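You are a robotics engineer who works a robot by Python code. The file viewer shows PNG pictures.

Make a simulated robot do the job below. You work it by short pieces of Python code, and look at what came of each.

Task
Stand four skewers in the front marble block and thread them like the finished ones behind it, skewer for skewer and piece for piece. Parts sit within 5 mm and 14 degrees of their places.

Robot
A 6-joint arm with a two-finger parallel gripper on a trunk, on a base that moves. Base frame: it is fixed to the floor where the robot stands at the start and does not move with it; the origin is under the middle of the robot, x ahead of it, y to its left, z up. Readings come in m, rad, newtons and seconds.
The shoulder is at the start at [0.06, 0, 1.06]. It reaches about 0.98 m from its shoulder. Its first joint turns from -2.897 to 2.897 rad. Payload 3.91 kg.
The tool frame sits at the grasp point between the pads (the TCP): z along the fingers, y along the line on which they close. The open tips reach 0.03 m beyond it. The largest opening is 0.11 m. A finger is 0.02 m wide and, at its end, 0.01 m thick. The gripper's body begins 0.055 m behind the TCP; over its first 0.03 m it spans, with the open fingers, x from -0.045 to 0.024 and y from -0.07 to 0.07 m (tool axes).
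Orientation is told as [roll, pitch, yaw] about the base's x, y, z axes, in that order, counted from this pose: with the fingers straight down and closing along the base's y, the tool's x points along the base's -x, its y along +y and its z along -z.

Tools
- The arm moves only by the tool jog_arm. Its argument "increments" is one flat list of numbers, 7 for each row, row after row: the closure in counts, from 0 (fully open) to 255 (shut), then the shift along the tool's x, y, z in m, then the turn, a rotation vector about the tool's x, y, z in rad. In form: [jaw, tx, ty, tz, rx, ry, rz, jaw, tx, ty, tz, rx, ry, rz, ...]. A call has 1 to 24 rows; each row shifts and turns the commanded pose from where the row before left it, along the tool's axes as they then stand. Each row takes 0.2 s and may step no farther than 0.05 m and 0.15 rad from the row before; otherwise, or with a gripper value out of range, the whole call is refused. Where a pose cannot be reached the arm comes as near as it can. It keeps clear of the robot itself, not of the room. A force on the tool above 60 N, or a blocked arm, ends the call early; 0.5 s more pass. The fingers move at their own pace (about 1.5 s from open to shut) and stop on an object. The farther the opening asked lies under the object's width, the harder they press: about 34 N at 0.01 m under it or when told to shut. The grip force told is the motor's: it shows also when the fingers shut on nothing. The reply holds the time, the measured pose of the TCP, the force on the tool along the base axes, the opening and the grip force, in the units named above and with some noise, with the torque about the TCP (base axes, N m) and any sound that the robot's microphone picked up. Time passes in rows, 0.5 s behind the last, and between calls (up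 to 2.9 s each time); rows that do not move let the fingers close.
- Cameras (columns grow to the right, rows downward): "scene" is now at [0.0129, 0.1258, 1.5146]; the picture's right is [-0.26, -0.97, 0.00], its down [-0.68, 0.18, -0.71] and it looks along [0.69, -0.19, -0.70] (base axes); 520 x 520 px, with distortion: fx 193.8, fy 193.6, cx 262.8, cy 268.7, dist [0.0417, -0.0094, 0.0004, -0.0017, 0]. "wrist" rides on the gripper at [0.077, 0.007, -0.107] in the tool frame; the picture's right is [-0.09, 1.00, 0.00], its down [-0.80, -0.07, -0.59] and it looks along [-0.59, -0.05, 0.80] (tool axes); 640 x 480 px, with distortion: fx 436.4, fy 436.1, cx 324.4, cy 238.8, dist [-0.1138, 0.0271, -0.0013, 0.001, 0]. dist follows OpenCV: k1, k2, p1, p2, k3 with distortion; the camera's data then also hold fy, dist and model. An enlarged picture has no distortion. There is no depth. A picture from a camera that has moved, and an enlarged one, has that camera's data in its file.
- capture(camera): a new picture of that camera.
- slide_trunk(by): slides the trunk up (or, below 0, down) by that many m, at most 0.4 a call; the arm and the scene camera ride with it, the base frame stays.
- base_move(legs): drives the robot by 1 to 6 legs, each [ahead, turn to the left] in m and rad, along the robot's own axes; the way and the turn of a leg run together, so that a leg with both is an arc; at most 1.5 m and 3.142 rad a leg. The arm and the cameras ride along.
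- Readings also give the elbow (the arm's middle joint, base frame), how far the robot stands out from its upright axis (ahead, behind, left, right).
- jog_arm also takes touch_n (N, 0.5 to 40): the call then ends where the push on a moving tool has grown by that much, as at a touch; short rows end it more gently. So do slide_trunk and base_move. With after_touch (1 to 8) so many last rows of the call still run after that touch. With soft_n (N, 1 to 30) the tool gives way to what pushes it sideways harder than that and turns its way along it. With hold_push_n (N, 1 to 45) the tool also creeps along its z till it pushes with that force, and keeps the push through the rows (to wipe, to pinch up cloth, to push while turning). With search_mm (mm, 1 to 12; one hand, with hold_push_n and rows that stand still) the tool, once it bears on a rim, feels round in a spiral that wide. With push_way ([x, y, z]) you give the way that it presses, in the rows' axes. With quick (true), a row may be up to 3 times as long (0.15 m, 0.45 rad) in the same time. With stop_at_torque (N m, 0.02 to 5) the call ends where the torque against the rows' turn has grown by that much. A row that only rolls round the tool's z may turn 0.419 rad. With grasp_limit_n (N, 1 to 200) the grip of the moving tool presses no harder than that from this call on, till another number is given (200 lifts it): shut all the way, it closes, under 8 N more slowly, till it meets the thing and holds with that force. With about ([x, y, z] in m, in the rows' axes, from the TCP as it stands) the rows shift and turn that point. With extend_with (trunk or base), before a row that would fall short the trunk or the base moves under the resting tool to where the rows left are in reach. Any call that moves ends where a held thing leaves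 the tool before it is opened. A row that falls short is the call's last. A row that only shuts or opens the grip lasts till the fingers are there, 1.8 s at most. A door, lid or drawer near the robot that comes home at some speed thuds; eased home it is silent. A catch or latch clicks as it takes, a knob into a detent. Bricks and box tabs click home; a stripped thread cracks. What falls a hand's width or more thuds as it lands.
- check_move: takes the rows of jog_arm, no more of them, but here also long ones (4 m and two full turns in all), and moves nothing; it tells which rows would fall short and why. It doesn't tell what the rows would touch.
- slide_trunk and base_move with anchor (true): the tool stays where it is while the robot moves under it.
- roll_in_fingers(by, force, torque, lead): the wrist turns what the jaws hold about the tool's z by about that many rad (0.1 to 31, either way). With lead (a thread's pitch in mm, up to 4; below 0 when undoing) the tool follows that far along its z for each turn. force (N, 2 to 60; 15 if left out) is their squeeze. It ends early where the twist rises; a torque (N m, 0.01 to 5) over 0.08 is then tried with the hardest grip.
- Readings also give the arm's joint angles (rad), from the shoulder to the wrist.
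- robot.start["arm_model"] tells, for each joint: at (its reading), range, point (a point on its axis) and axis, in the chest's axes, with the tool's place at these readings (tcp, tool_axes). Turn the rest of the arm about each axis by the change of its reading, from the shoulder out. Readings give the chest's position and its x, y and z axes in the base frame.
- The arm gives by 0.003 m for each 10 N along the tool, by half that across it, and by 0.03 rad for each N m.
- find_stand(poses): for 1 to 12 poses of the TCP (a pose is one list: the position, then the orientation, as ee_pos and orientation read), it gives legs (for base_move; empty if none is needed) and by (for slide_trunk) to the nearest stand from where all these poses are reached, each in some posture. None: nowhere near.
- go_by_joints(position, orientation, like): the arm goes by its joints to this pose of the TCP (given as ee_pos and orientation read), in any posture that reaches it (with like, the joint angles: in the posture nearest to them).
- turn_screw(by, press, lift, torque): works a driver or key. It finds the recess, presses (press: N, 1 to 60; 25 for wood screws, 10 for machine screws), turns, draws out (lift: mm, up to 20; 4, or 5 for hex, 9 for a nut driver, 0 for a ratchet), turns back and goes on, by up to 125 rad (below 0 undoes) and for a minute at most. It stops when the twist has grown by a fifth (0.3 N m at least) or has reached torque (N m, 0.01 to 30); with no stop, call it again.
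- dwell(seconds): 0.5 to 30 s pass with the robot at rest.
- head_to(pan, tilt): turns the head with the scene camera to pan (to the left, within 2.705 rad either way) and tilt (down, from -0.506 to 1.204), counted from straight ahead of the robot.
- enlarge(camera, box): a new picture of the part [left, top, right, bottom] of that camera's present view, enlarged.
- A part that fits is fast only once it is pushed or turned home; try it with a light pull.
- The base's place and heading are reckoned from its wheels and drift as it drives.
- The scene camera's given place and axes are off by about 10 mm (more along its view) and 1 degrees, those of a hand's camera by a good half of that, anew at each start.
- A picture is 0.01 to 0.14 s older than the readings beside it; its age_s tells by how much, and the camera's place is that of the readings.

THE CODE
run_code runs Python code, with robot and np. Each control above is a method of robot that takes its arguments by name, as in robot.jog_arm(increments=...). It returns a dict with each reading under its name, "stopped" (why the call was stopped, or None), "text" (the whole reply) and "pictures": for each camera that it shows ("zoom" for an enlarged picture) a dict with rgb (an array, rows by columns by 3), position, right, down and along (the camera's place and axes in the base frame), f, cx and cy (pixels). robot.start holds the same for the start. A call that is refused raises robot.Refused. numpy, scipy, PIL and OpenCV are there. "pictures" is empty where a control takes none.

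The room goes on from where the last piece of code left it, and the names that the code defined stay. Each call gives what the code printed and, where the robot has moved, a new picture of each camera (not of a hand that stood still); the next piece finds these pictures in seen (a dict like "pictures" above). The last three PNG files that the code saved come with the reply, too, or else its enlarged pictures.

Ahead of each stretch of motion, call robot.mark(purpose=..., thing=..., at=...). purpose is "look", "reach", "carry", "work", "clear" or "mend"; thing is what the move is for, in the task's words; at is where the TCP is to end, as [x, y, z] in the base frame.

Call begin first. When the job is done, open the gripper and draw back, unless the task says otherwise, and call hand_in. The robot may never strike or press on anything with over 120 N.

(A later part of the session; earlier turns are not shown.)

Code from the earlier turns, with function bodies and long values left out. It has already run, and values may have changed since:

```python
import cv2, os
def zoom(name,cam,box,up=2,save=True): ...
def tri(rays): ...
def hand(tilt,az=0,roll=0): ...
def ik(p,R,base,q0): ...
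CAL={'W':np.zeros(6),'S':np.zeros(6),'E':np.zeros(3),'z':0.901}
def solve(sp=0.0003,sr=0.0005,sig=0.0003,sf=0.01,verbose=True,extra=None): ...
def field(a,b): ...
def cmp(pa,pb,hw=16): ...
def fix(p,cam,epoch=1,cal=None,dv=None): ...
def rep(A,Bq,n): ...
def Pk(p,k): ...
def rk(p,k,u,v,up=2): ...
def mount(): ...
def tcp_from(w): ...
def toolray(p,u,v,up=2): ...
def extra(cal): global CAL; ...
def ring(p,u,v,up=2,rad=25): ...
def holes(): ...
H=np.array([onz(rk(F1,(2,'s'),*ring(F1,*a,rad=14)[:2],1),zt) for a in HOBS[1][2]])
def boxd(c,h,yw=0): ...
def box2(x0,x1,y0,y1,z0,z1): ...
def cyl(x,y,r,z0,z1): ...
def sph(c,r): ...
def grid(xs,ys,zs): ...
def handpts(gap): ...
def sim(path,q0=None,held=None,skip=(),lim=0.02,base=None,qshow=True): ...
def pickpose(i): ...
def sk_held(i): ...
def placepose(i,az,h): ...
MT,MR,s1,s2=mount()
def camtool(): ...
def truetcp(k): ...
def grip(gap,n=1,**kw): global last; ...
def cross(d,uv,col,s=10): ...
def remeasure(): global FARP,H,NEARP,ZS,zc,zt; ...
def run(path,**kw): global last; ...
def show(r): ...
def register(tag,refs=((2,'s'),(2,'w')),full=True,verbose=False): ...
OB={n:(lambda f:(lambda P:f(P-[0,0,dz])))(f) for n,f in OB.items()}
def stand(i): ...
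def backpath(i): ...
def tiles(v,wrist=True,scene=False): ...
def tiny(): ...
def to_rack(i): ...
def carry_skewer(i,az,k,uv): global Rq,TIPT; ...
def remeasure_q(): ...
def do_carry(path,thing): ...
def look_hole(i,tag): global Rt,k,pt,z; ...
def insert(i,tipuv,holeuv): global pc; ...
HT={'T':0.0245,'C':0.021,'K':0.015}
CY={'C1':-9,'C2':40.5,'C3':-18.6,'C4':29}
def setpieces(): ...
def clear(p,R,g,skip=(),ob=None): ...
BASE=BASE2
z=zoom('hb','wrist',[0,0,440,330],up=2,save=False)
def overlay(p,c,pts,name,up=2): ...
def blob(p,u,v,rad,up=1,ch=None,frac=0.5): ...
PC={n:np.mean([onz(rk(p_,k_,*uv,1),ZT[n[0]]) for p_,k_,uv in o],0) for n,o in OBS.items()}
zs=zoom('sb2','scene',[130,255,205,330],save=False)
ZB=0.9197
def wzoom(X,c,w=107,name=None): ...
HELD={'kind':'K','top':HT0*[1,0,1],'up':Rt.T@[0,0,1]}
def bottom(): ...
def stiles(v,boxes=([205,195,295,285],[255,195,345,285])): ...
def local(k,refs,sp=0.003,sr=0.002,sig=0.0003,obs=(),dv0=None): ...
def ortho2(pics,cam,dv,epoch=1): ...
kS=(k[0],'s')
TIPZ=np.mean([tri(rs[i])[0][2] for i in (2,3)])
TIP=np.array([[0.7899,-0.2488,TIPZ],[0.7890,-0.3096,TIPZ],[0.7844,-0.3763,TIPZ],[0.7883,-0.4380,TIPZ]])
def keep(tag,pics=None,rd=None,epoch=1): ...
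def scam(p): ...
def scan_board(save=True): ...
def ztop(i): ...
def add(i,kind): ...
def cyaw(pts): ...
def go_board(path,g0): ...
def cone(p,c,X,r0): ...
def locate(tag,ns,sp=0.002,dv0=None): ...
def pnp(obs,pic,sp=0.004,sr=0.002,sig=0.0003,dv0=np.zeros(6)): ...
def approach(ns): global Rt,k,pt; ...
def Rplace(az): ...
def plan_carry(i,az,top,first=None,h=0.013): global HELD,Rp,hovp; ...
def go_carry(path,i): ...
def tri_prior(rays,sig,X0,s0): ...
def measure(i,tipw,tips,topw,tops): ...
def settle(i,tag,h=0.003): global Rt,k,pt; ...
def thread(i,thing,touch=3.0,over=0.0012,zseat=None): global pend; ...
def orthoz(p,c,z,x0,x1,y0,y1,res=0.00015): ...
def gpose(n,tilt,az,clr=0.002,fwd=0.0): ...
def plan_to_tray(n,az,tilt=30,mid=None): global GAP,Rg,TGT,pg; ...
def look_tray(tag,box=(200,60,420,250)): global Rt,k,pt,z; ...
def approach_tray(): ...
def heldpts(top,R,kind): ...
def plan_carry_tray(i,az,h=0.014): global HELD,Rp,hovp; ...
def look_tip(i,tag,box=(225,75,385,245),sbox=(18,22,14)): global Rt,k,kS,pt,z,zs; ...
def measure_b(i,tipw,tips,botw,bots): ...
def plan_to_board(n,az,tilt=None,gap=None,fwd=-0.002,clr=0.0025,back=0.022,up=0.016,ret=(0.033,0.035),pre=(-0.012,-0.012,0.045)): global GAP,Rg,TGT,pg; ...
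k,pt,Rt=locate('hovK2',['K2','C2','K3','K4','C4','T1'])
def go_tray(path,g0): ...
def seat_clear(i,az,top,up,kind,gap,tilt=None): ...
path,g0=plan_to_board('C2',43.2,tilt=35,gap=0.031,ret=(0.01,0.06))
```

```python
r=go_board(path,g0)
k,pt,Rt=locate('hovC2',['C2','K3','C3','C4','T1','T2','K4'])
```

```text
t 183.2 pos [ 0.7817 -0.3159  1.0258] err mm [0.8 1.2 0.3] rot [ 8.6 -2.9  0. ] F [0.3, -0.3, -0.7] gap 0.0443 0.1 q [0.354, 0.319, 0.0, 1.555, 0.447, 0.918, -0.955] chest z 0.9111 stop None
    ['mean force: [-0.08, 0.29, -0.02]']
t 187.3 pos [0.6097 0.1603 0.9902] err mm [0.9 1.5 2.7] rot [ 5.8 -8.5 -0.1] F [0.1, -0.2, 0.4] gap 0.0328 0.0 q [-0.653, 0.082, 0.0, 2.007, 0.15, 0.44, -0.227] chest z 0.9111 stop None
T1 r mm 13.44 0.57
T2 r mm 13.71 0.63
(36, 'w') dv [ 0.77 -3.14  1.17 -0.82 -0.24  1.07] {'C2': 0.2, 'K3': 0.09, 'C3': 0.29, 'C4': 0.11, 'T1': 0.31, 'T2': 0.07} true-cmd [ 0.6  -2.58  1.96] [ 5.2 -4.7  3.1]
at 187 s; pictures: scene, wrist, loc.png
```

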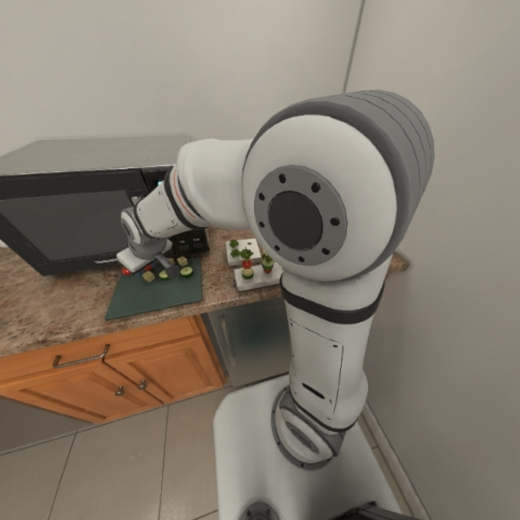

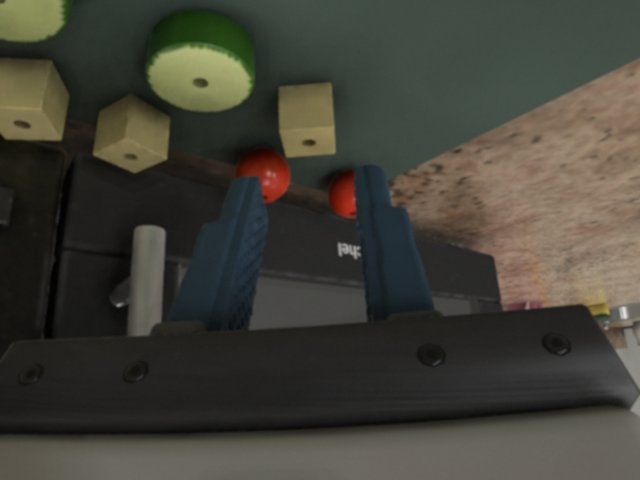

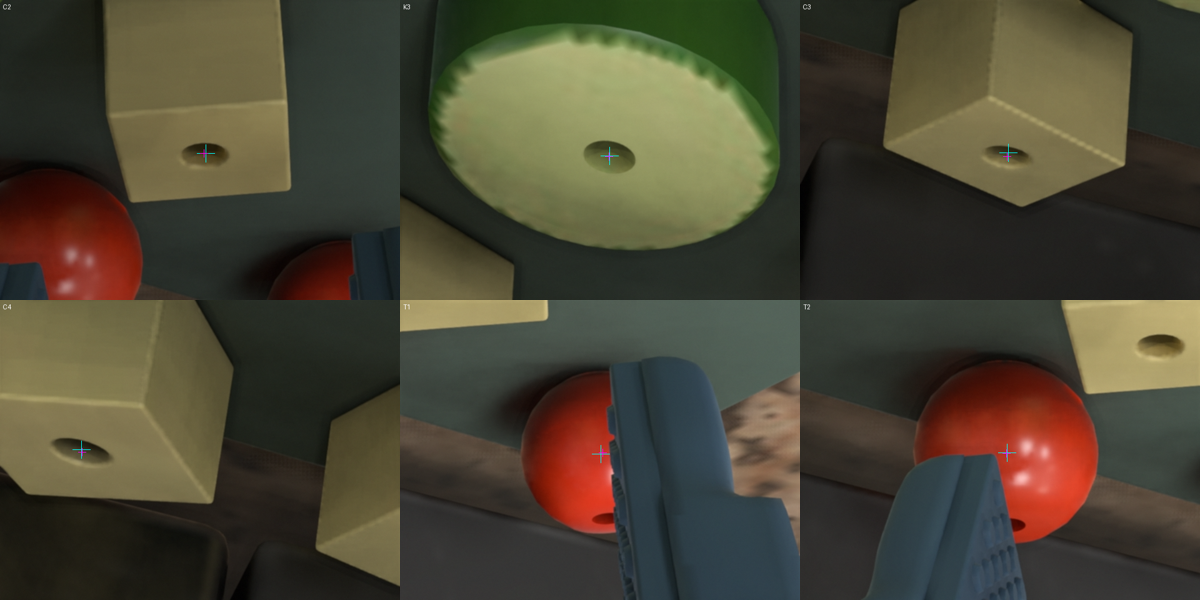

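```python
top=approach(['C2','K3','C3','C4'])
assert abs(top[1])<0.002
TIP[1]=np.r_[H[1,:2],TIPZ]
path=plan_carry(1,11,top,first=[[-0.018,-0.012,0.06]])
r=go_carry(path,1)
look_tip(1,'hS2d')
```

```text
t 188.8 pos [0.6191 0.1683 0.9521] err mm [ 1.1  3.4 -0.4] rot [ 0.4 -4.   3.3] F [-0.2, -0.5, 0.6] gap 0.0319 0.1 q [-0.658, 0.152, 0.0, 2.026, 0.169, 0.356, -0.246] chest z 0.9111 stop None
(37, 'w') dv [ 2.57 -2.67 -0.78 -0.09 -0.39  0.11] {'C2': 0.22, 'K3': 0.99, 'C3': 1.37} true-cmd [ 1.69 -0.1   0.38] [ 1.3 -5.4  2.3]
hole top in tool mm [-1.0202  1.2403 15.6107]
18 rows; ik 0.0 | close: held-board 10@0, finger-K3 12@0, held-S2 13@17, finger-board 13@0, held-K3 13@0, finger-S2 17@17, finger-T2 19@0, body-handle 19@0, conn-handle 19@0, held-counter 20@0
   q end [ 0.34  0.24  0.    1.51  0.39  0.89 -0.71] max step [0.11 0.07 0.   0.08 0.05 0.08 0.1 ] travel [1.  0.8 0.  0.6 0.4 0.6 0.7] 
t 190.2 pos [0.6193 0.1684 0.9517] err mm [-0.4  3.6 -1.2] rot [-1.   1.4 -1. ] F [-0.8, -0.5, 0.6] gap 0.0209 9.8 q [-0.656, 0.154, 0.0, 2.026, 0.169, 0.356, -0.246] chest z 0.9111 stop None
    ['mean force: [-0.08, -0.16, 0.13]']
t 194.3 pos [ 0.7773 -0.3151  1.0987] err mm [-3.5  2.7  1.6] rot [2.2 7.3 1.6] F [-0.2, 0.0, -0.5] gap 0.0208 10.0 q [0.339, 0.225, 0.0, 1.52, 0.386, 0.894, -0.705] chest z 0.9111 stop None
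(38, 'w') 848 pts med 0.03 dv [-2.24 -0.6  -0.45 -0.15  0.72  0.64] sd [0.13 0.19 0.19 0.27 0.54 0.33]
true-cmd [-4.4682  1.7951 -0.3416] [1.5097 6.7765 1.1864]
hS2d 2.76 times; it has an f, cx and cy of its own 1206.1 375.3 462.5 (480, 640, 3)
{'tip': array([638., 322.]), 'top': array([664., 799.]), 'bot': array([649., 495.])} bot-tip mm [-2.6956 -0.1434 14.5965]
(38, 's') 357 pts med 0.01 dv [-0.25  0.32  0.55 -0.12 -0.41  0.41] sd [0.18 0.24 0.32 0.35 0.3  0.2 ]
hS2ds 14.50 times; it has an f, cx and cy of its own 2809.6 -31.9 1365.2 (520, 520, 3)
{'tip': array([566., 669.]), 'top': array([597., 396.]), 'bot': array([583., 565.])}
at 194 s; pictures: scene, wrist, loc.png, hS2d.png, hS2ds.png
```

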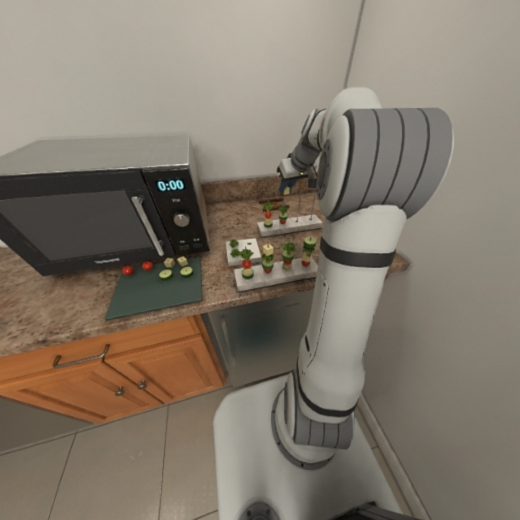

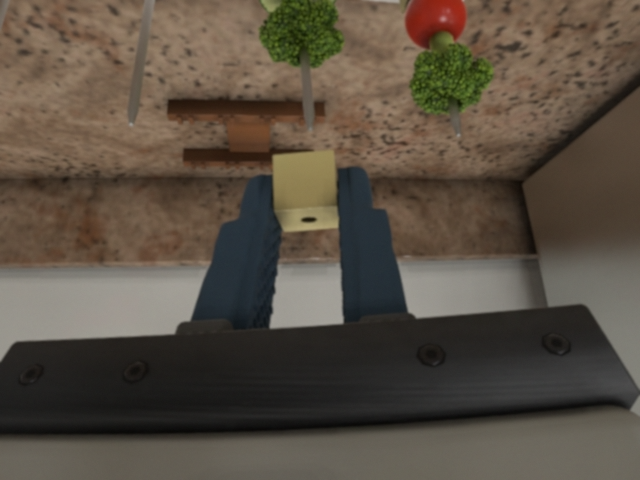

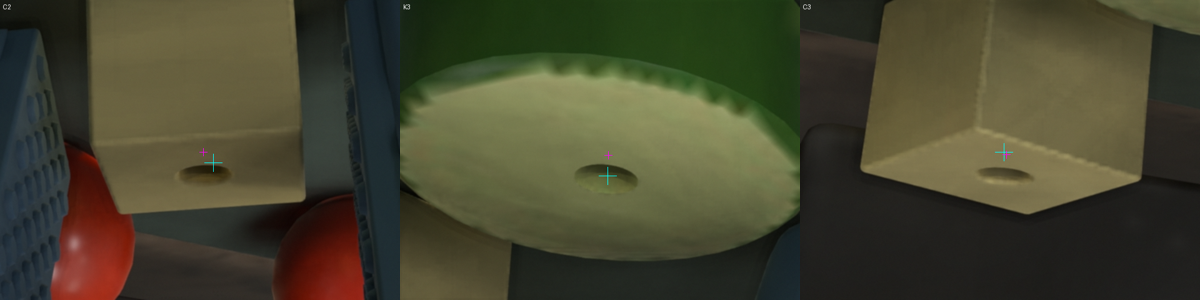

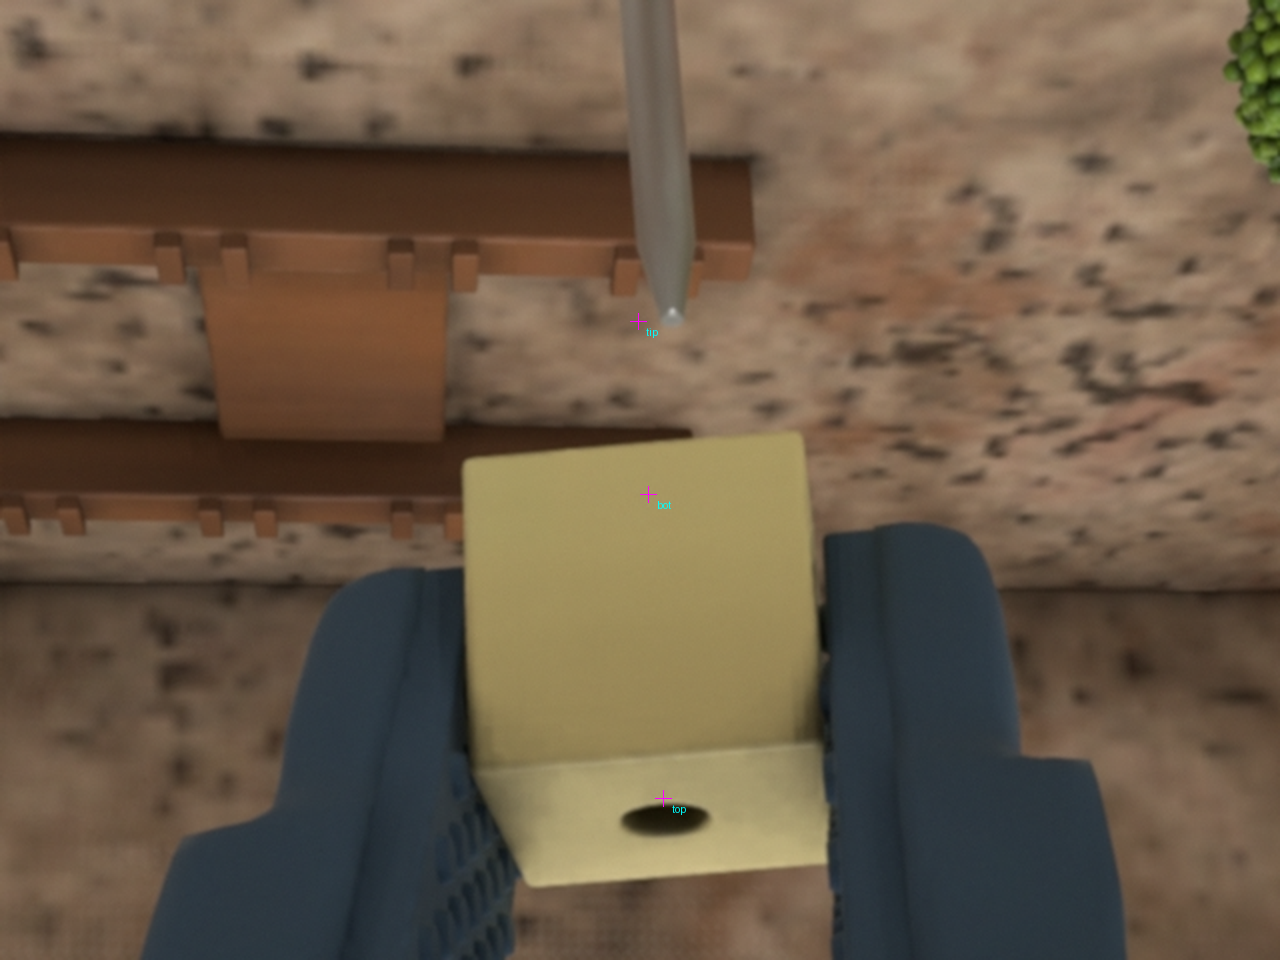

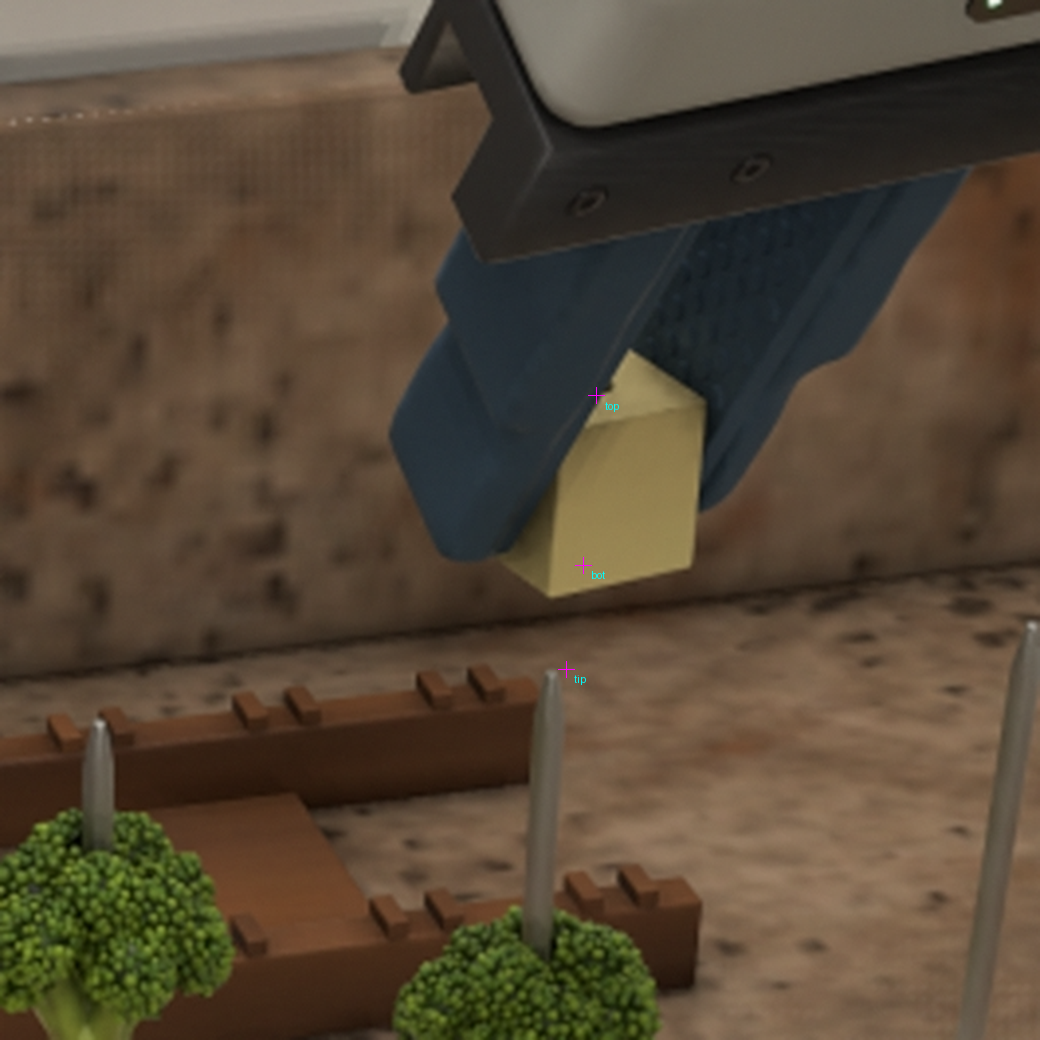

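```python
def cube_bottom(wr,wl,sr,sl_):
    a,ea=tri([rk(z,k,*wr),rk(zs,kS,*sr)]);b,eb=tri([rk(z,k,*wl),rk(zs,kS,*sl_)]);hz=Rt[:,2]*[1,1,0];hz/=np.linalg.norm(hz)
    X=(a+b)/2+hz*0.0104;print('edge',np.linalg.norm(a-b),np.round(np.array(ea+eb)*1e3,2),'bottom in tool',Rt.T@(X-pt)*1e3,'prior',bottom()*1e3);return X
X=cube_bottom((463,461),(803,432),(692,567),(551,598))
HELD['top']=Rt.T@(X-pt)+HELD['up']*HT['C']
measure(1,(672,317),(552,674),(665,819),None)
```

```text
edge 0.020906969736908497 [0.12 0.12 0.17 0.17] bottom in tool [ 9.0283 -0.009  32.6877] prior [11.1291  0.0571 32.7837]
tip [ 0.7879 -0.3118  1.0489] [0.04 0.07] lean [-0.6189  2.204 ]
top in tool [-2.6625 -0.1145 15.816 ] [0.01] was [-3.121  -0.0661 15.5146]
bot-tip mm [-0.6176 -2.1787 15.4154]
at 194 s; pictures: none, as the robot has not moved
```

```python
off=settle(1,'sS2d')
assert np.linalg.norm(off[:2])<0.0015
r=thread(1,'cheese cube')
add(1,'C')
scan_board(False)
def handpts(gap):
    fg=[]
    for z_ in np.linspace(-0.055,0.03,30):
        t=0.010 if z_>0.006 else 0.015 if z_>-0.02 else 0.019;w=0.01 if z_>0 else 0.01+0.005*(-z_/0.055)
        for s in(-1,1): fg.append(grid(np.linspace(-w,w,7),s*(gap/2+np.linspace(0,t,4)),[z_]))
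    c=MT+MR@CAL['W'][:3]-0.012*MR[:,2];g=np.linspace(-.015,.015,4)
    return {'finger':(np.vstack(fg),0),'body':(grid(np.linspace(-.026,.024,8),np.linspace(-.07,.07,36),np.linspace(-.11,-.055,7)),0),'conn':(grid([-.045,-.035],np.linspace(-.03,.03,16),np.linspace(-.11,-.055,7)),0),
     'cam':(c+grid(g,g,g)@MR.T,0),'stalk':(np.linspace([.04,0,-.125],c,5),0.009),'flange':(grid([0],[0],np.linspace(-.18,-.13,4)),0.05),'wrist':(np.array([[0,0,-.205]]),0.064)}
def allclear(p,R,g,skip,lim=0.012):
    out=[]
    for k_,(a,r_) in handpts(g).items():
        a=a@R.T+p
        for o,f in OB.items():
            if o in skip or (k_=='finger' and o in('board','counter','block')): continue
            d=f(a).min()-r_
            if d<lim: out.append('%s-%s %.1f'%(k_,o,d*1e3))
    return out
for n in ('C3','C4'):
  for t in (46,50):
    for fwd in (-0.002,-0.006,-0.009): print(n,t,fwd,allclear(*gpose(n,t,CY[n],0.0025,fwd),0.029,[n]))
```

```text
t 195.6 pos [ 0.7781 -0.3124  1.0847] err mm [1.1 1.5 0.3] rot [0.7 0.5 0.4] F [1.0, -1.0, -0.1] gap 0.0208 9.9 q [0.333, 0.227, 0.0, 1.553, 0.393, 0.86, -0.714] chest z 0.9111 stop None
(39, 'w') 520 pts med 0.03 dv [ 0.82 -1.66 -0.54 -0.09  0.51 -0.14] sd [0.12 0.18 0.18 0.26 0.52 0.32]
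bot-tip mm [0.6234 0.8969 2.9949]
4 rows; ik 0.0 | close: finger-P23 1@3, finger-S2 7@0
t 198.0 pos [ 0.7796 -0.3156  1.0474] err mm [2.  0.4 1.1] rot [1.1 0.3 0.6] F [0.0, 0.5, 0.4] gap 0.0208 10.6 q [0.339, 0.246, 0.0, 1.628, 0.433, 0.775, -0.775] chest z 0.9111 stop None
above seat mm [ 0.   0.  -1.2] [ 1.9784  0.4461 -0.0616]
board shifts mm {'T1': [-0.3, -0.2], 'T2': [-0.3, -0.2], 'C3': [-0.3, -0.2], 'C4': [-0.3, -0.2], 'K3': [-0.3, -0.2], 'K4': [-0.3, -0.2]}
C3 46 -0.002 ['finger-handle 8.1', 'finger-C4 0.0']
C3 46 -0.006 ['finger-handle 11.0', 'finger-C4 0.8', 'finger-K3 9.6']
C3 46 -0.009 ['finger-C4 3.0', 'finger-K3 7.5']
C3 50 -0.002 ['finger-handle 11.0', 'finger-C4 0.2', 'finger-K3 10.0']
C3 50 -0.006 ['finger-C4 1.5', 'finger-K3 7.6']
C3 50 -0.009 ['finger-C4 3.8', 'finger-K3 5.7']
C4 46 -0.002 ['finger-C3 3.4']
C4 46 -0.006 ['finger-C3 6.3', 'finger-K4 10.2']
C4 46 -0.009 ['finger-C3 8.6', 'finger-K4 8.2']
C4 50 -0.002 ['finger-C3 4.1', 'finger-K4 10.5']
C4 50 -0.006 ['finger-C3 7.1', 'finger-K4 8.2']
C4 50 -0.009 ['finger-C3 9.4', 'finger-K4 6.3']
at 198 s; pictures: scene, wrist, 419_zoom.png, 420_zoom.png, 422_zoom.png
```

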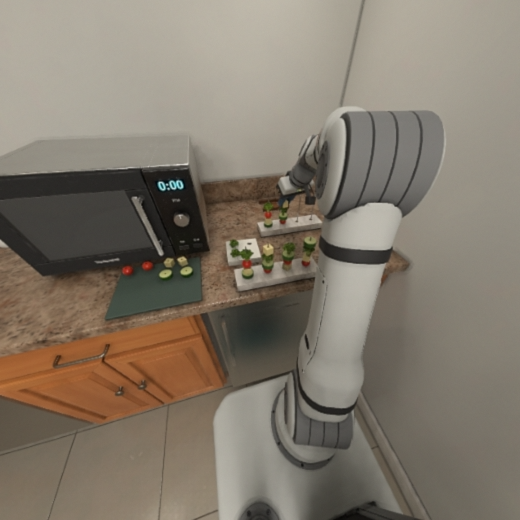

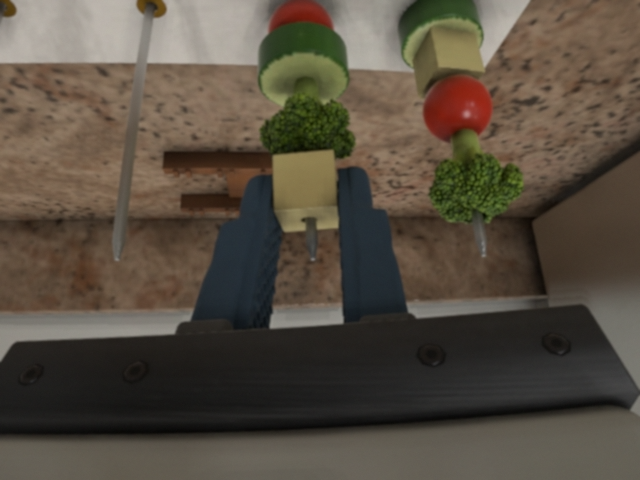

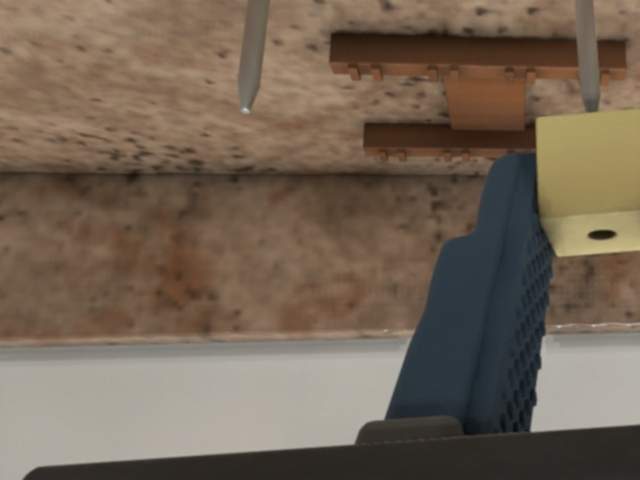

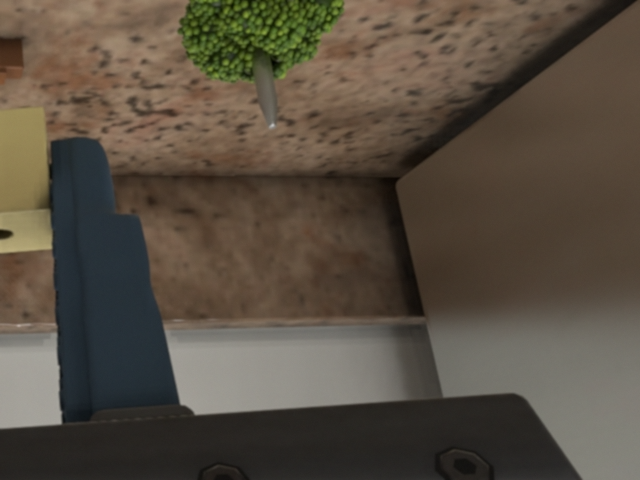

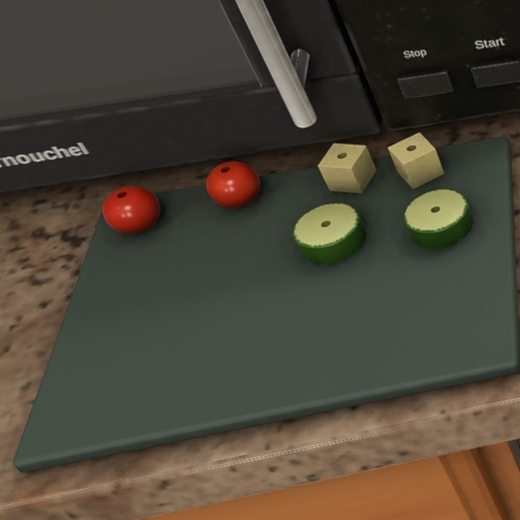

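```python
for t in (42,44,46):
    p_,R_=gpose('C4',t,CY['C4'],0.0025,-0.005);top_=R_.T@(PC['C4']-p_);up_=R_.T@[0,0,1]
    print(t,ik(p_,R_,BASE,[-.5,.1,0,2.1,0,.3,0])[0].round(2),[seat_clear(2,az,top_,up_,'C',0.031) for az in (22,25,28,31)])
path,g0=plan_to_board('C4',CY['C4'],tilt=44,gap=0.030,fwd=-0.005,ret=(0.012,0.04),pre=(-0.015,-0.012,0.04))
```

```text
42 [-0.48  0.08  0.    2.17  0.07  0.16 -0.08] [(22, 9, 'body-S4'), (25, 6, 'body-S4'), (28, 3, 'body-S4'), (31, 1, 'body-S4')]
44 [-0.48  0.07  0.    2.2   0.11  0.11 -0.12] [(22, 12, 'body-S4'), (25, 9, 'body-S4'), (28, 6, 'body-S4'), (31, 4, 'body-S4')]
46 [-0.48  0.07  0.    2.22  0.24  0.05 -0.25] [(22, 15, 'body-S4'), (25, 12, 'body-S4'), (28, 9, 'body-S4'), (31, 7, 'body-S4')]
15 rows; ik 0.0 | close: finger-P24 -1@0, finger-P23 11@0, finger-S2 13@0, finger-P14 16@0, finger-C4 17@14
   q end [-0.48 -0.01  0.    2.19  0.04  0.2  -0.05] max step [0.12 0.08 0.   0.08 0.08 0.13 0.14] travel [0.8 0.7 0.  0.6 0.4 0.8 0.7] 
final: 6 rows; ik 0.0 | close: finger-board 3@5, finger-C4 4@3, finger-C3 5@5, finger-K4 12@5, finger-counter 12@5
   q end [-0.48  0.07  0.    2.2   0.11  0.11 -0.12] max step [0.01 0.02 0.   0.01 0.02 0.02 0.03] travel [0.  0.1 0.  0.  0.1 0.1 0.1]
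at 198 s; pictures: none, as the robot has not moved
```

```python
_blob0=blob
def blob(p,u,v,rad,up=1,ch=None,frac=0.5):
    if rad<30: return _blob0(p,u,v,rad,up,ch,frac)
    g=cv2.GaussianBlur(np.log(p['rgb'][...,0].astype('f4')+5),(0,0),2)
    bh=cv2.morphologyEx(g,cv2.MORPH_BLACKHAT,cv2.getStructuringElement(cv2.MORPH_ELLIPSE,(45,45)))
    yy,xx=np.mgrid[:g.shape[0],:g.shape[1]];near=np.hypot(xx-u,yy-v)<rad*0.9
    mx=np.percentile(bh[near],98);m=(bh>0.3*mx).astype('u1');n,lab,stt,cen=cv2.connectedComponentsWithStats(m)
    best=None
    for j in range(1,n):
        if not(150<stt[j,4]<6000 and 30<stt[j,2]<150 and stt[j,3]<80): continue
        hull=cv2.convexHull(np.argwhere(lab==j)[:,::-1].astype('i4'));M=cv2.moments(hull);c=np.array([M['m10'],M['m01']])/M['m00'];d=np.linalg.norm(c-[u,v])
        if d<rad*1.3 and(best is None or d<best[0]): best=(d,c)
    return tuple(best[1])
path,g0=plan_to_board('C4',CY['C4'],tilt=43,gap=0.030,fwd=-0.005,ret=(0.012,0.04),pre=(-0.015,-0.012,0.04))
r=go_board(path,g0)
k,pt,Rt=locate('hovC4',['C4','K3','C3','K4','T2'])
```

```text
15 rows; ik 0.0 | close: finger-P24 -1@0, finger-P23 11@0, finger-S2 13@0, finger-P14 16@0, finger-C4 17@14
   q end [-0.48 -0.01  0.    2.17  0.03  0.22 -0.04] max step [0.12 0.08 0.   0.08 0.08 0.13 0.14] travel [0.8 0.7 0.  0.6 0.4 0.8 0.7] 
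final: 6 rows; ik 0.0 | close: finger-board 3@5, finger-C4 4@2, finger-C3 5@5, finger-counter 12@5, finger-K4 12@5
   q end [-0.48  0.07  0.    2.19  0.09  0.13 -0.1 ] max step [0.01 0.02 0.   0.01 0.02 0.02 0.03] travel [0.  0.1 0.  0.  0.1 0.1 0.1] 
t 198.6 pos [ 0.7796 -0.3154  1.0471] err mm [2.  0.6 0.8] rot [-0.5 -0.  -8.6] F [0.5, 0.3, -0.3] gap 0.031 0.1 q [0.337, 0.244, 0.0, 1.632, 0.428, 0.77, -0.763] chest z 0.9111 stop None
    ['mean force: [0.32, 0.21, 0.45]']
t 202.0 pos [0.6429 0.0645 0.9842] err mm [2.7 0.8 0.1] rot [-5.8 -4.8 -7.8] F [0.4, 0.2, -0.6] gap 0.031 0.1 q [-0.489, 0.003, 0.0, 2.168, -0.026, 0.218, 0.024] chest z 0.9111 stop None
T2 r mm 13.79 0.7
(40, 'w') dv [ 1.51 -3.46 -1.38 -0.87  0.79 -0.36] {'C4': 0.19, 'K3': 0.1, 'C3': 0.1, 'K4': 0.29, 'T2': 0.14} true-cmd [ 3.04 -2.35 -0.98] [-5.3 -4.3 -4.9]
at 202 s; pictures: scene, wrist, loc.png
```

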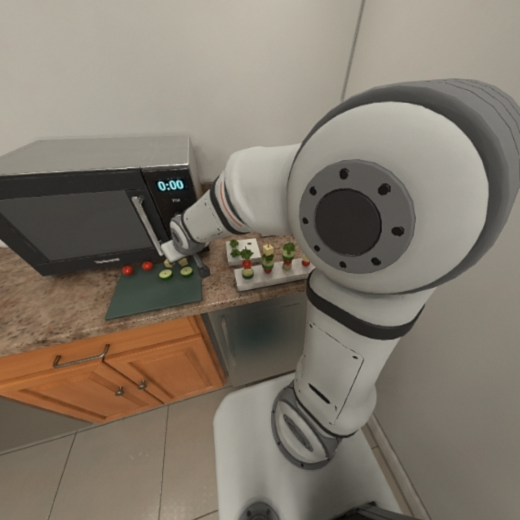

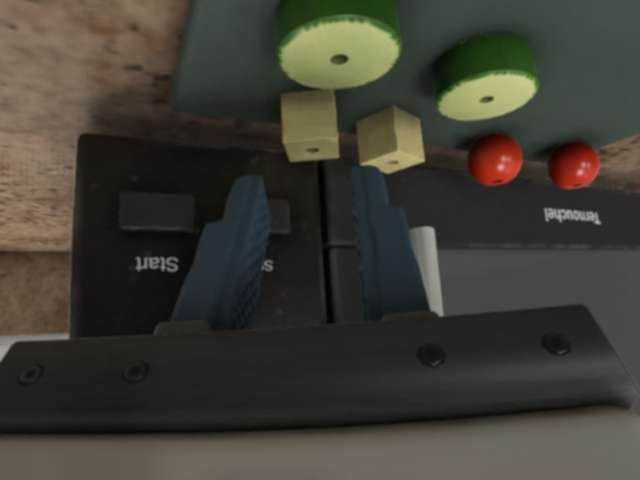

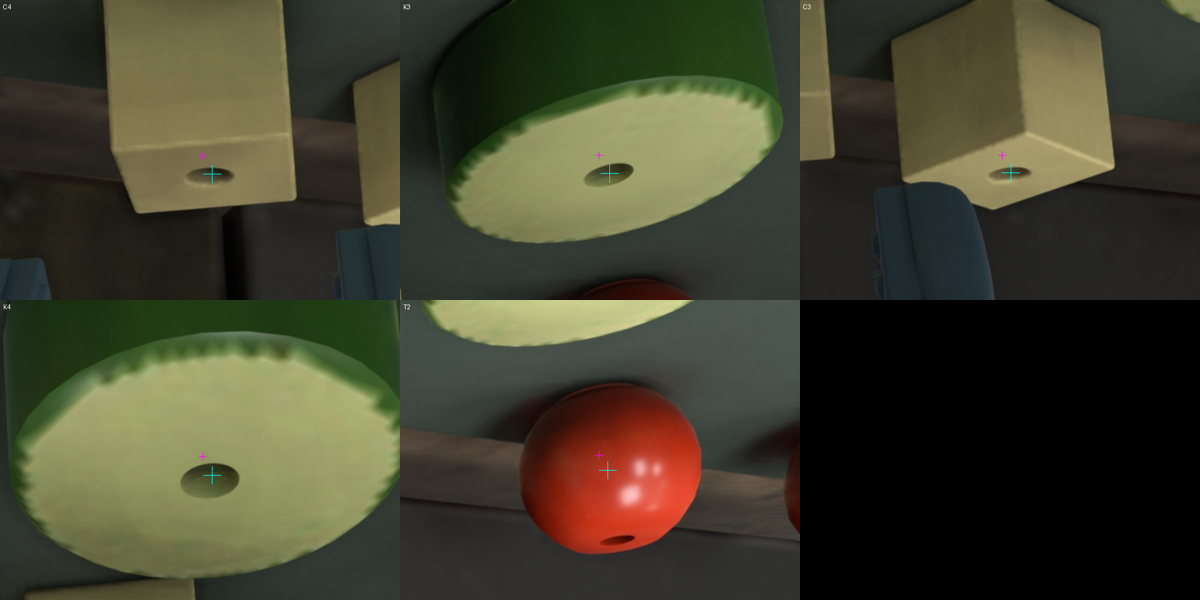

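```python
top=approach(['C4','K3','K4','T2','T1'])
assert abs(top[1])<0.002
path=plan_carry(2,25,top,first=[[-0.018,-0.01,0.06]])
```

```text
t 203.4 pos [0.6527 0.0724 0.9493] err mm [-0.7  4.2 -1.7] rot [-2.6  4.9  0.1] F [-0.2, -0.1, -0.1] gap 0.031 0.1 q [-0.489, 0.077, 0.0, 2.182, 0.038, 0.136, -0.044] chest z 0.9111 stop None
T2 r mm 13.61 0.51
T1 r mm 13.55 0.6
(41, 'w') dv [ 0.01 -3.79 -1.46 -0.73  0.59  1.04] {'C4': 0.08, 'K3': 0.08, 'K4': 0.2, 'T2': 0.1, 'T1': 0.11} true-cmd [-1.06  0.09 -0.45] [-3.   4.3  2.9]
hole top in tool mm [-7.3601 -0.624  20.0966]
18 rows; ik 0.0 | close: held-board 10@0, finger-C3 12@0, finger-board 12@0, held-S3 13@17, finger-K4 16@0, held-C3 16@0, finger-S3 18@17, held-K4 18@0, held-counter 20@0
   q end [ 0.55  0.31  0.    1.46  0.72  1.04 -1.26] max step [0.13 0.08 0.   0.09 0.12 0.11 0.18] travel [1.  0.9 0.  0.7 0.7 0.9 1.3]
at 203 s; pictures: scene, wrist, loc.png
```

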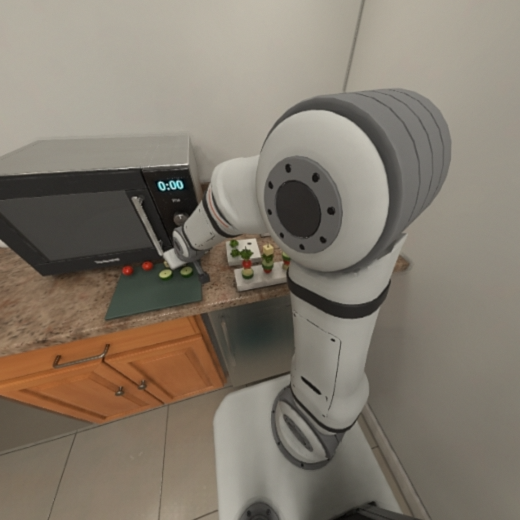

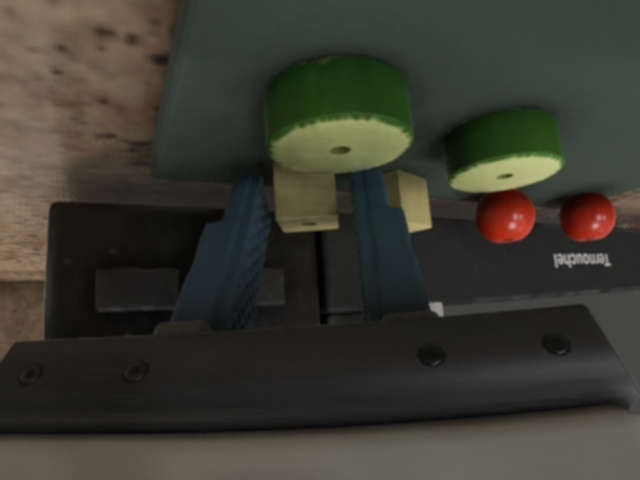

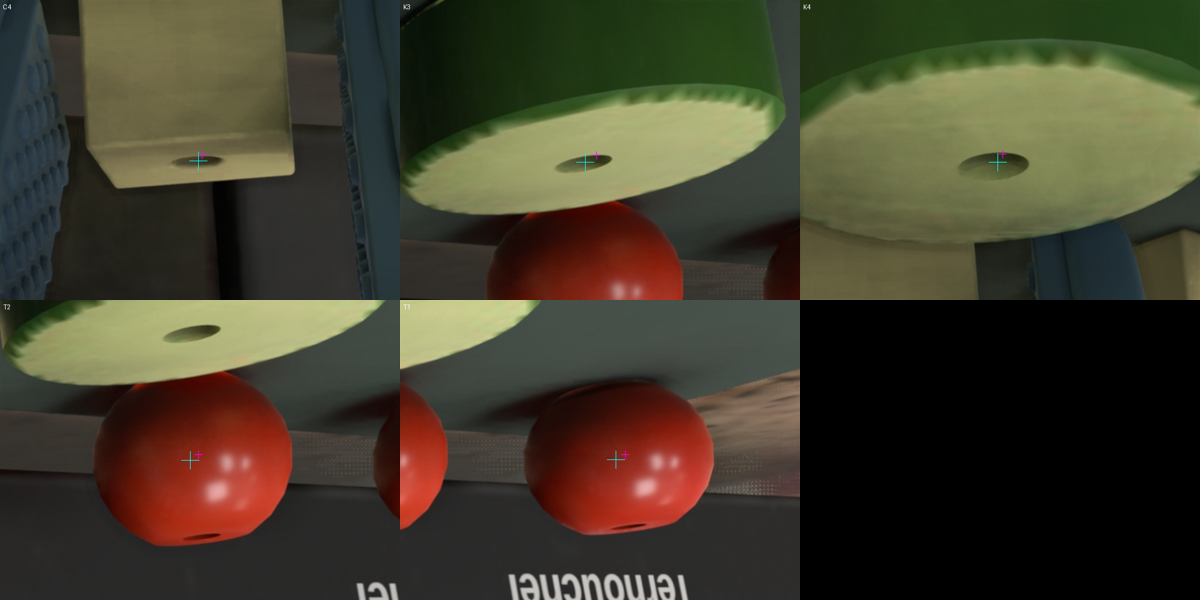

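```python
r=go_carry(path,2)
look_tip(2,'hS3a')
```

```text
t 204.8 pos [0.6525 0.0732 0.9518] err mm [0.1 4.9 1.3] rot [ 4.4 -0.7  2.9] F [-0.2, -0.1, 0.5] gap 0.0208 10.1 q [-0.487, 0.075, 0.0, 2.183, 0.065, 0.133, -0.07] chest z 0.9111 stop None
    ['mean force: [-0.01, -0.05, 0.54]']
t 208.7 pos [ 0.7689 -0.3852  1.0937] err mm [-0.2  1.1 -1.1] rot [ 6.9 -3.  -0.2] F [-0.5, 0.4, -0.6] gap 0.0208 9.5 q [0.545, 0.302, 0.0, 1.475, 0.73, 1.028, -1.265] chest z 0.9111 stop None
(42, 'w') 464 pts med 0.04 dv [-1.37 -0.66 -0.14  0.37 -0.6  -1.59] sd [0.13 0.17 0.18 0.26 0.48 0.33]
true-cmd [-1.3345  0.7974 -1.0017] [ 6.5183 -3.3624 -1.2515]
hS3a 2.76 times; it has an f, cx and cy of its own 1206.1 375.3 462.5 (480, 640, 3)
{'tip': array([662., 331.]), 'top': array([677., 842.]), 'bot': array([657., 533.])} bot-tip mm [ 0.7791 -1.0237 14.1095]
(42, 's') 349 pts med 0.01 dv [-0.01  0.15  0.57 -0.05 -0.11  0.36] sd [0.17 0.25 0.32 0.37 0.29 0.2 ]
hS3as 14.50 times; it has an f, cx and cy of its own 2809.6 -276.5 1378.7 (520, 520, 3)
{'tip': array([542., 652.]), 'top': array([586., 373.]), 'bot': array([562., 540.])}
at 209 s; pictures: scene, wrist, hS3a.png, hS3as.png
```

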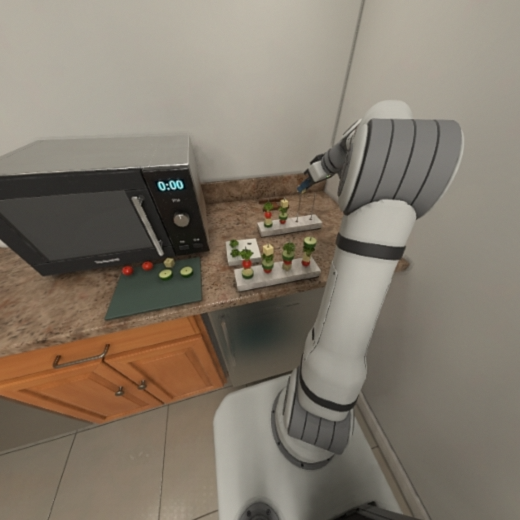

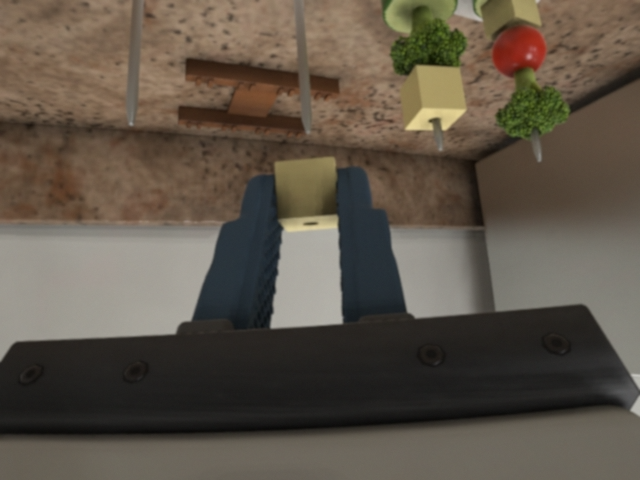

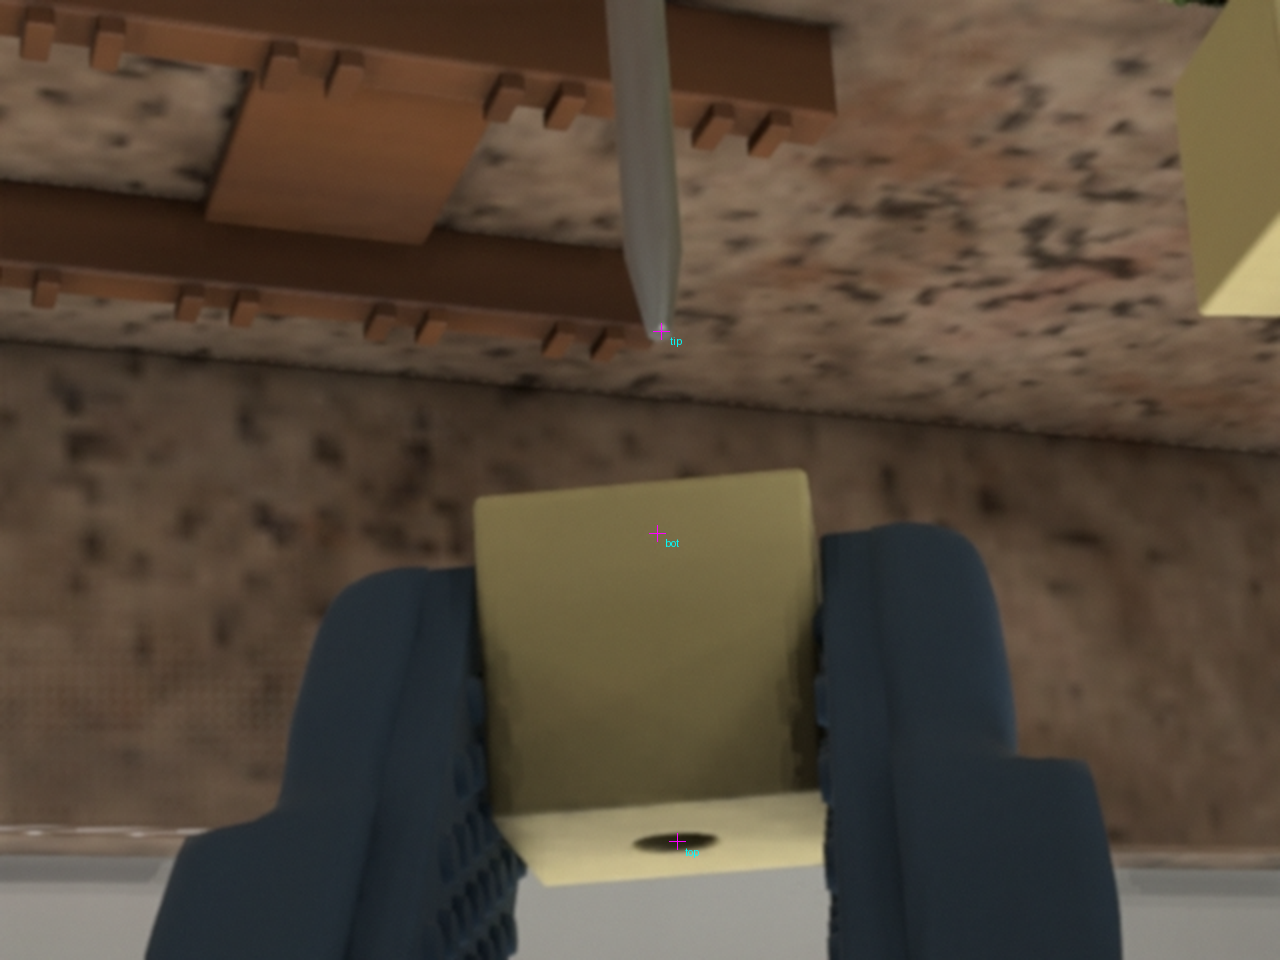

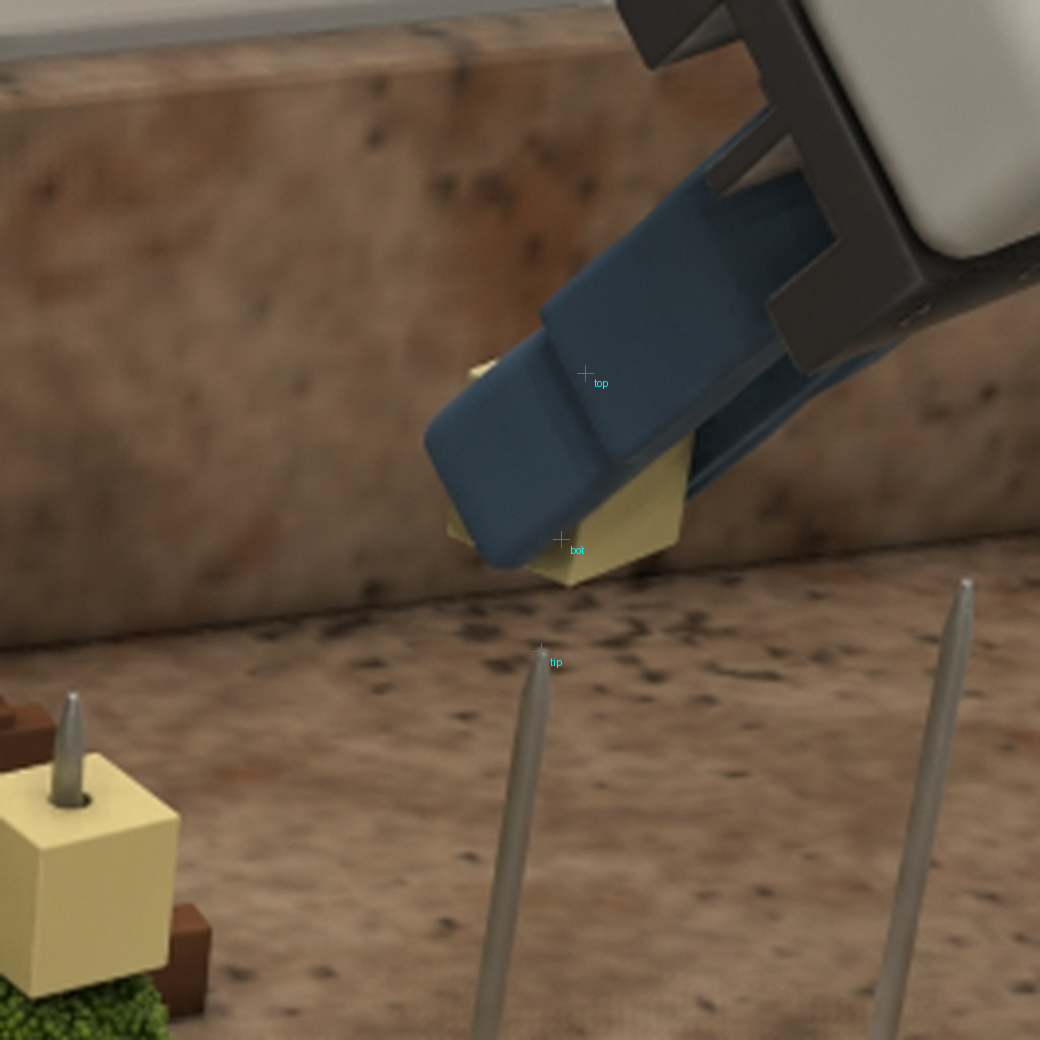

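```python
X=cube_bottom((474,497),(807,469),(679,541),(569,586))
HELD['top']=Rt.T@(X-pt)+HELD['up']*HT['C']
measure(2,(660,333),(542,652),(675,842),None)
r=thread(2,'cheese cube')
add(2,'C')
scan_board(False)
path,g0=plan_to_board('T2',0,tilt=41,ret=(0.04,0.03),pre=(-0.02,-0.012,0.04))
```

```text
edge 0.020845291956063952 [0.02 0.02 0.09 0.09] bottom in tool [ 6.6718  0.0861 35.284 ] prior [ 6.907   0.0127 35.5553]
tip [ 0.7846 -0.3764  1.0489] [0.08 0.12] lean [-2.6785 -0.6699]
top in tool [-7.3053 -0.1337 20.0018] [0.01] was [-7.5952  0.0734 19.8253]
bot-tip mm [ 0.5357 -1.1312 14.1697]
8 rows; ik 0.0 | close: finger-block 0@7, finger-S3 8@3, body-S4 9@5
t 214.7 pos [ 0.7696 -0.3826  0.9727] err mm [-0.4  1.1  0. ] rot [-0.9 -0.3 -0.4] F [-0.4, -0.3, 1.5] gap 0.0208 10.1 q [0.538, 0.38, 0.0, 1.7, 0.901, 0.812, -1.539] chest z 0.9111 stop stopped in row 20: the force on the tool changed by as much as was asked; the commanded pose now lies on the row's line, as far along as the tool got
above seat mm [0.     0.     2.0765] [-0.3512  1.1421  2.0765]
board shifts mm {'T1': [-0.3, -0.2], 'T2': [-0.3, -0.2], 'C3': [-0.3, -0.1], 'K3': [-0.2, -0.2], 'K4': [-0.2, -0.2]}
20 rows; ik 0.0 | close: finger-P31 0@0, finger-block 10@0, finger-handle 12@16, finger-S3 13@0, finger-hpost 14@17, body-S4 18@0, finger-T2 19@19, finger-T1 20@19, finger-S4 20@0, finger-P22 22@0
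   q end [-0.84  0.25  0.    1.84 -0.84  0.71  1.39] max step [0.16 0.1  0.   0.08 0.21 0.07 0.3 ] travel [1.5 1.2 0.  0.6 1.7 0.7 2.9] 
final: 6 rows; ik 0.0 | close: finger-board 3@5, finger-T2 6@5, finger-T1 11@5, finger-counter 12@5, finger-handle 15@2
   q end [-0.82  0.3   0.    1.86 -0.91  0.65  1.46] max step [0.01 0.01 0.   0.01 0.02 0.02 0.02] travel [0.  0.1 0.  0.  0.1 0.1 0.1]
at 215 s; pictures: scene, wrist, 456_zoom.png
```

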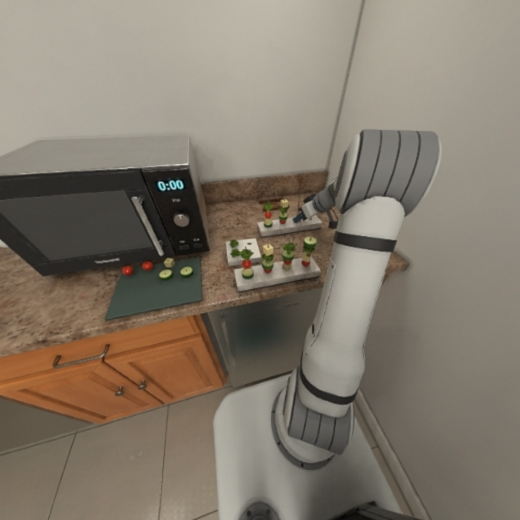

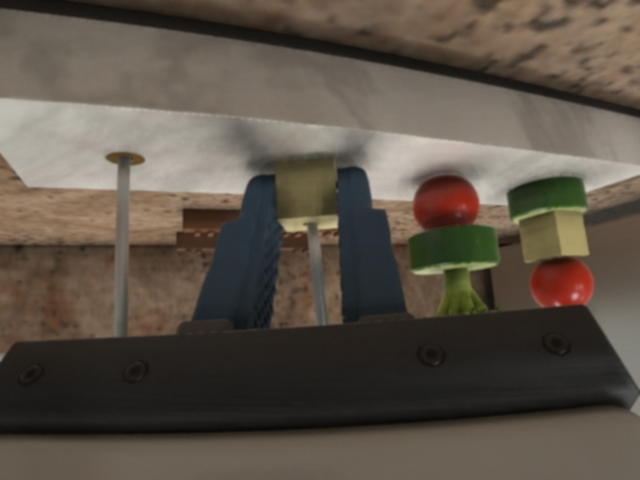

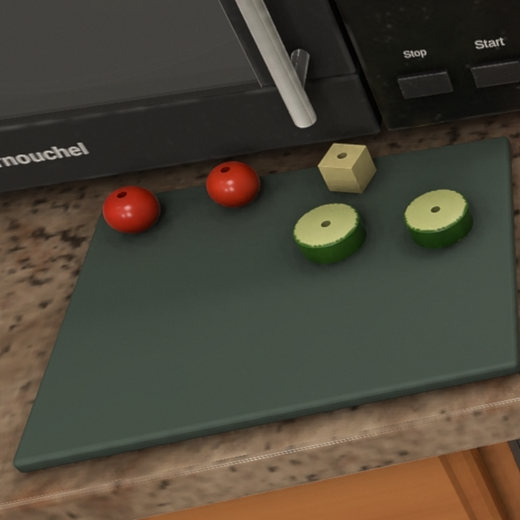

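```python
zoom('c31','wrist',[235,130,385,243],up=2)
zoom('c31s','scene',[275,190,325,240],up=2)
```

```text
c31 4.20 times; it has an f, cx and cy of its own 1833.0 381.7 462.1 (480, 640, 3)
c31s 10.44 times; it has an f, cx and cy of its own 2022.5 -127.1 818.0 (520, 520, 3)
at 215 s; pictures: c31.png, c31s.png
```

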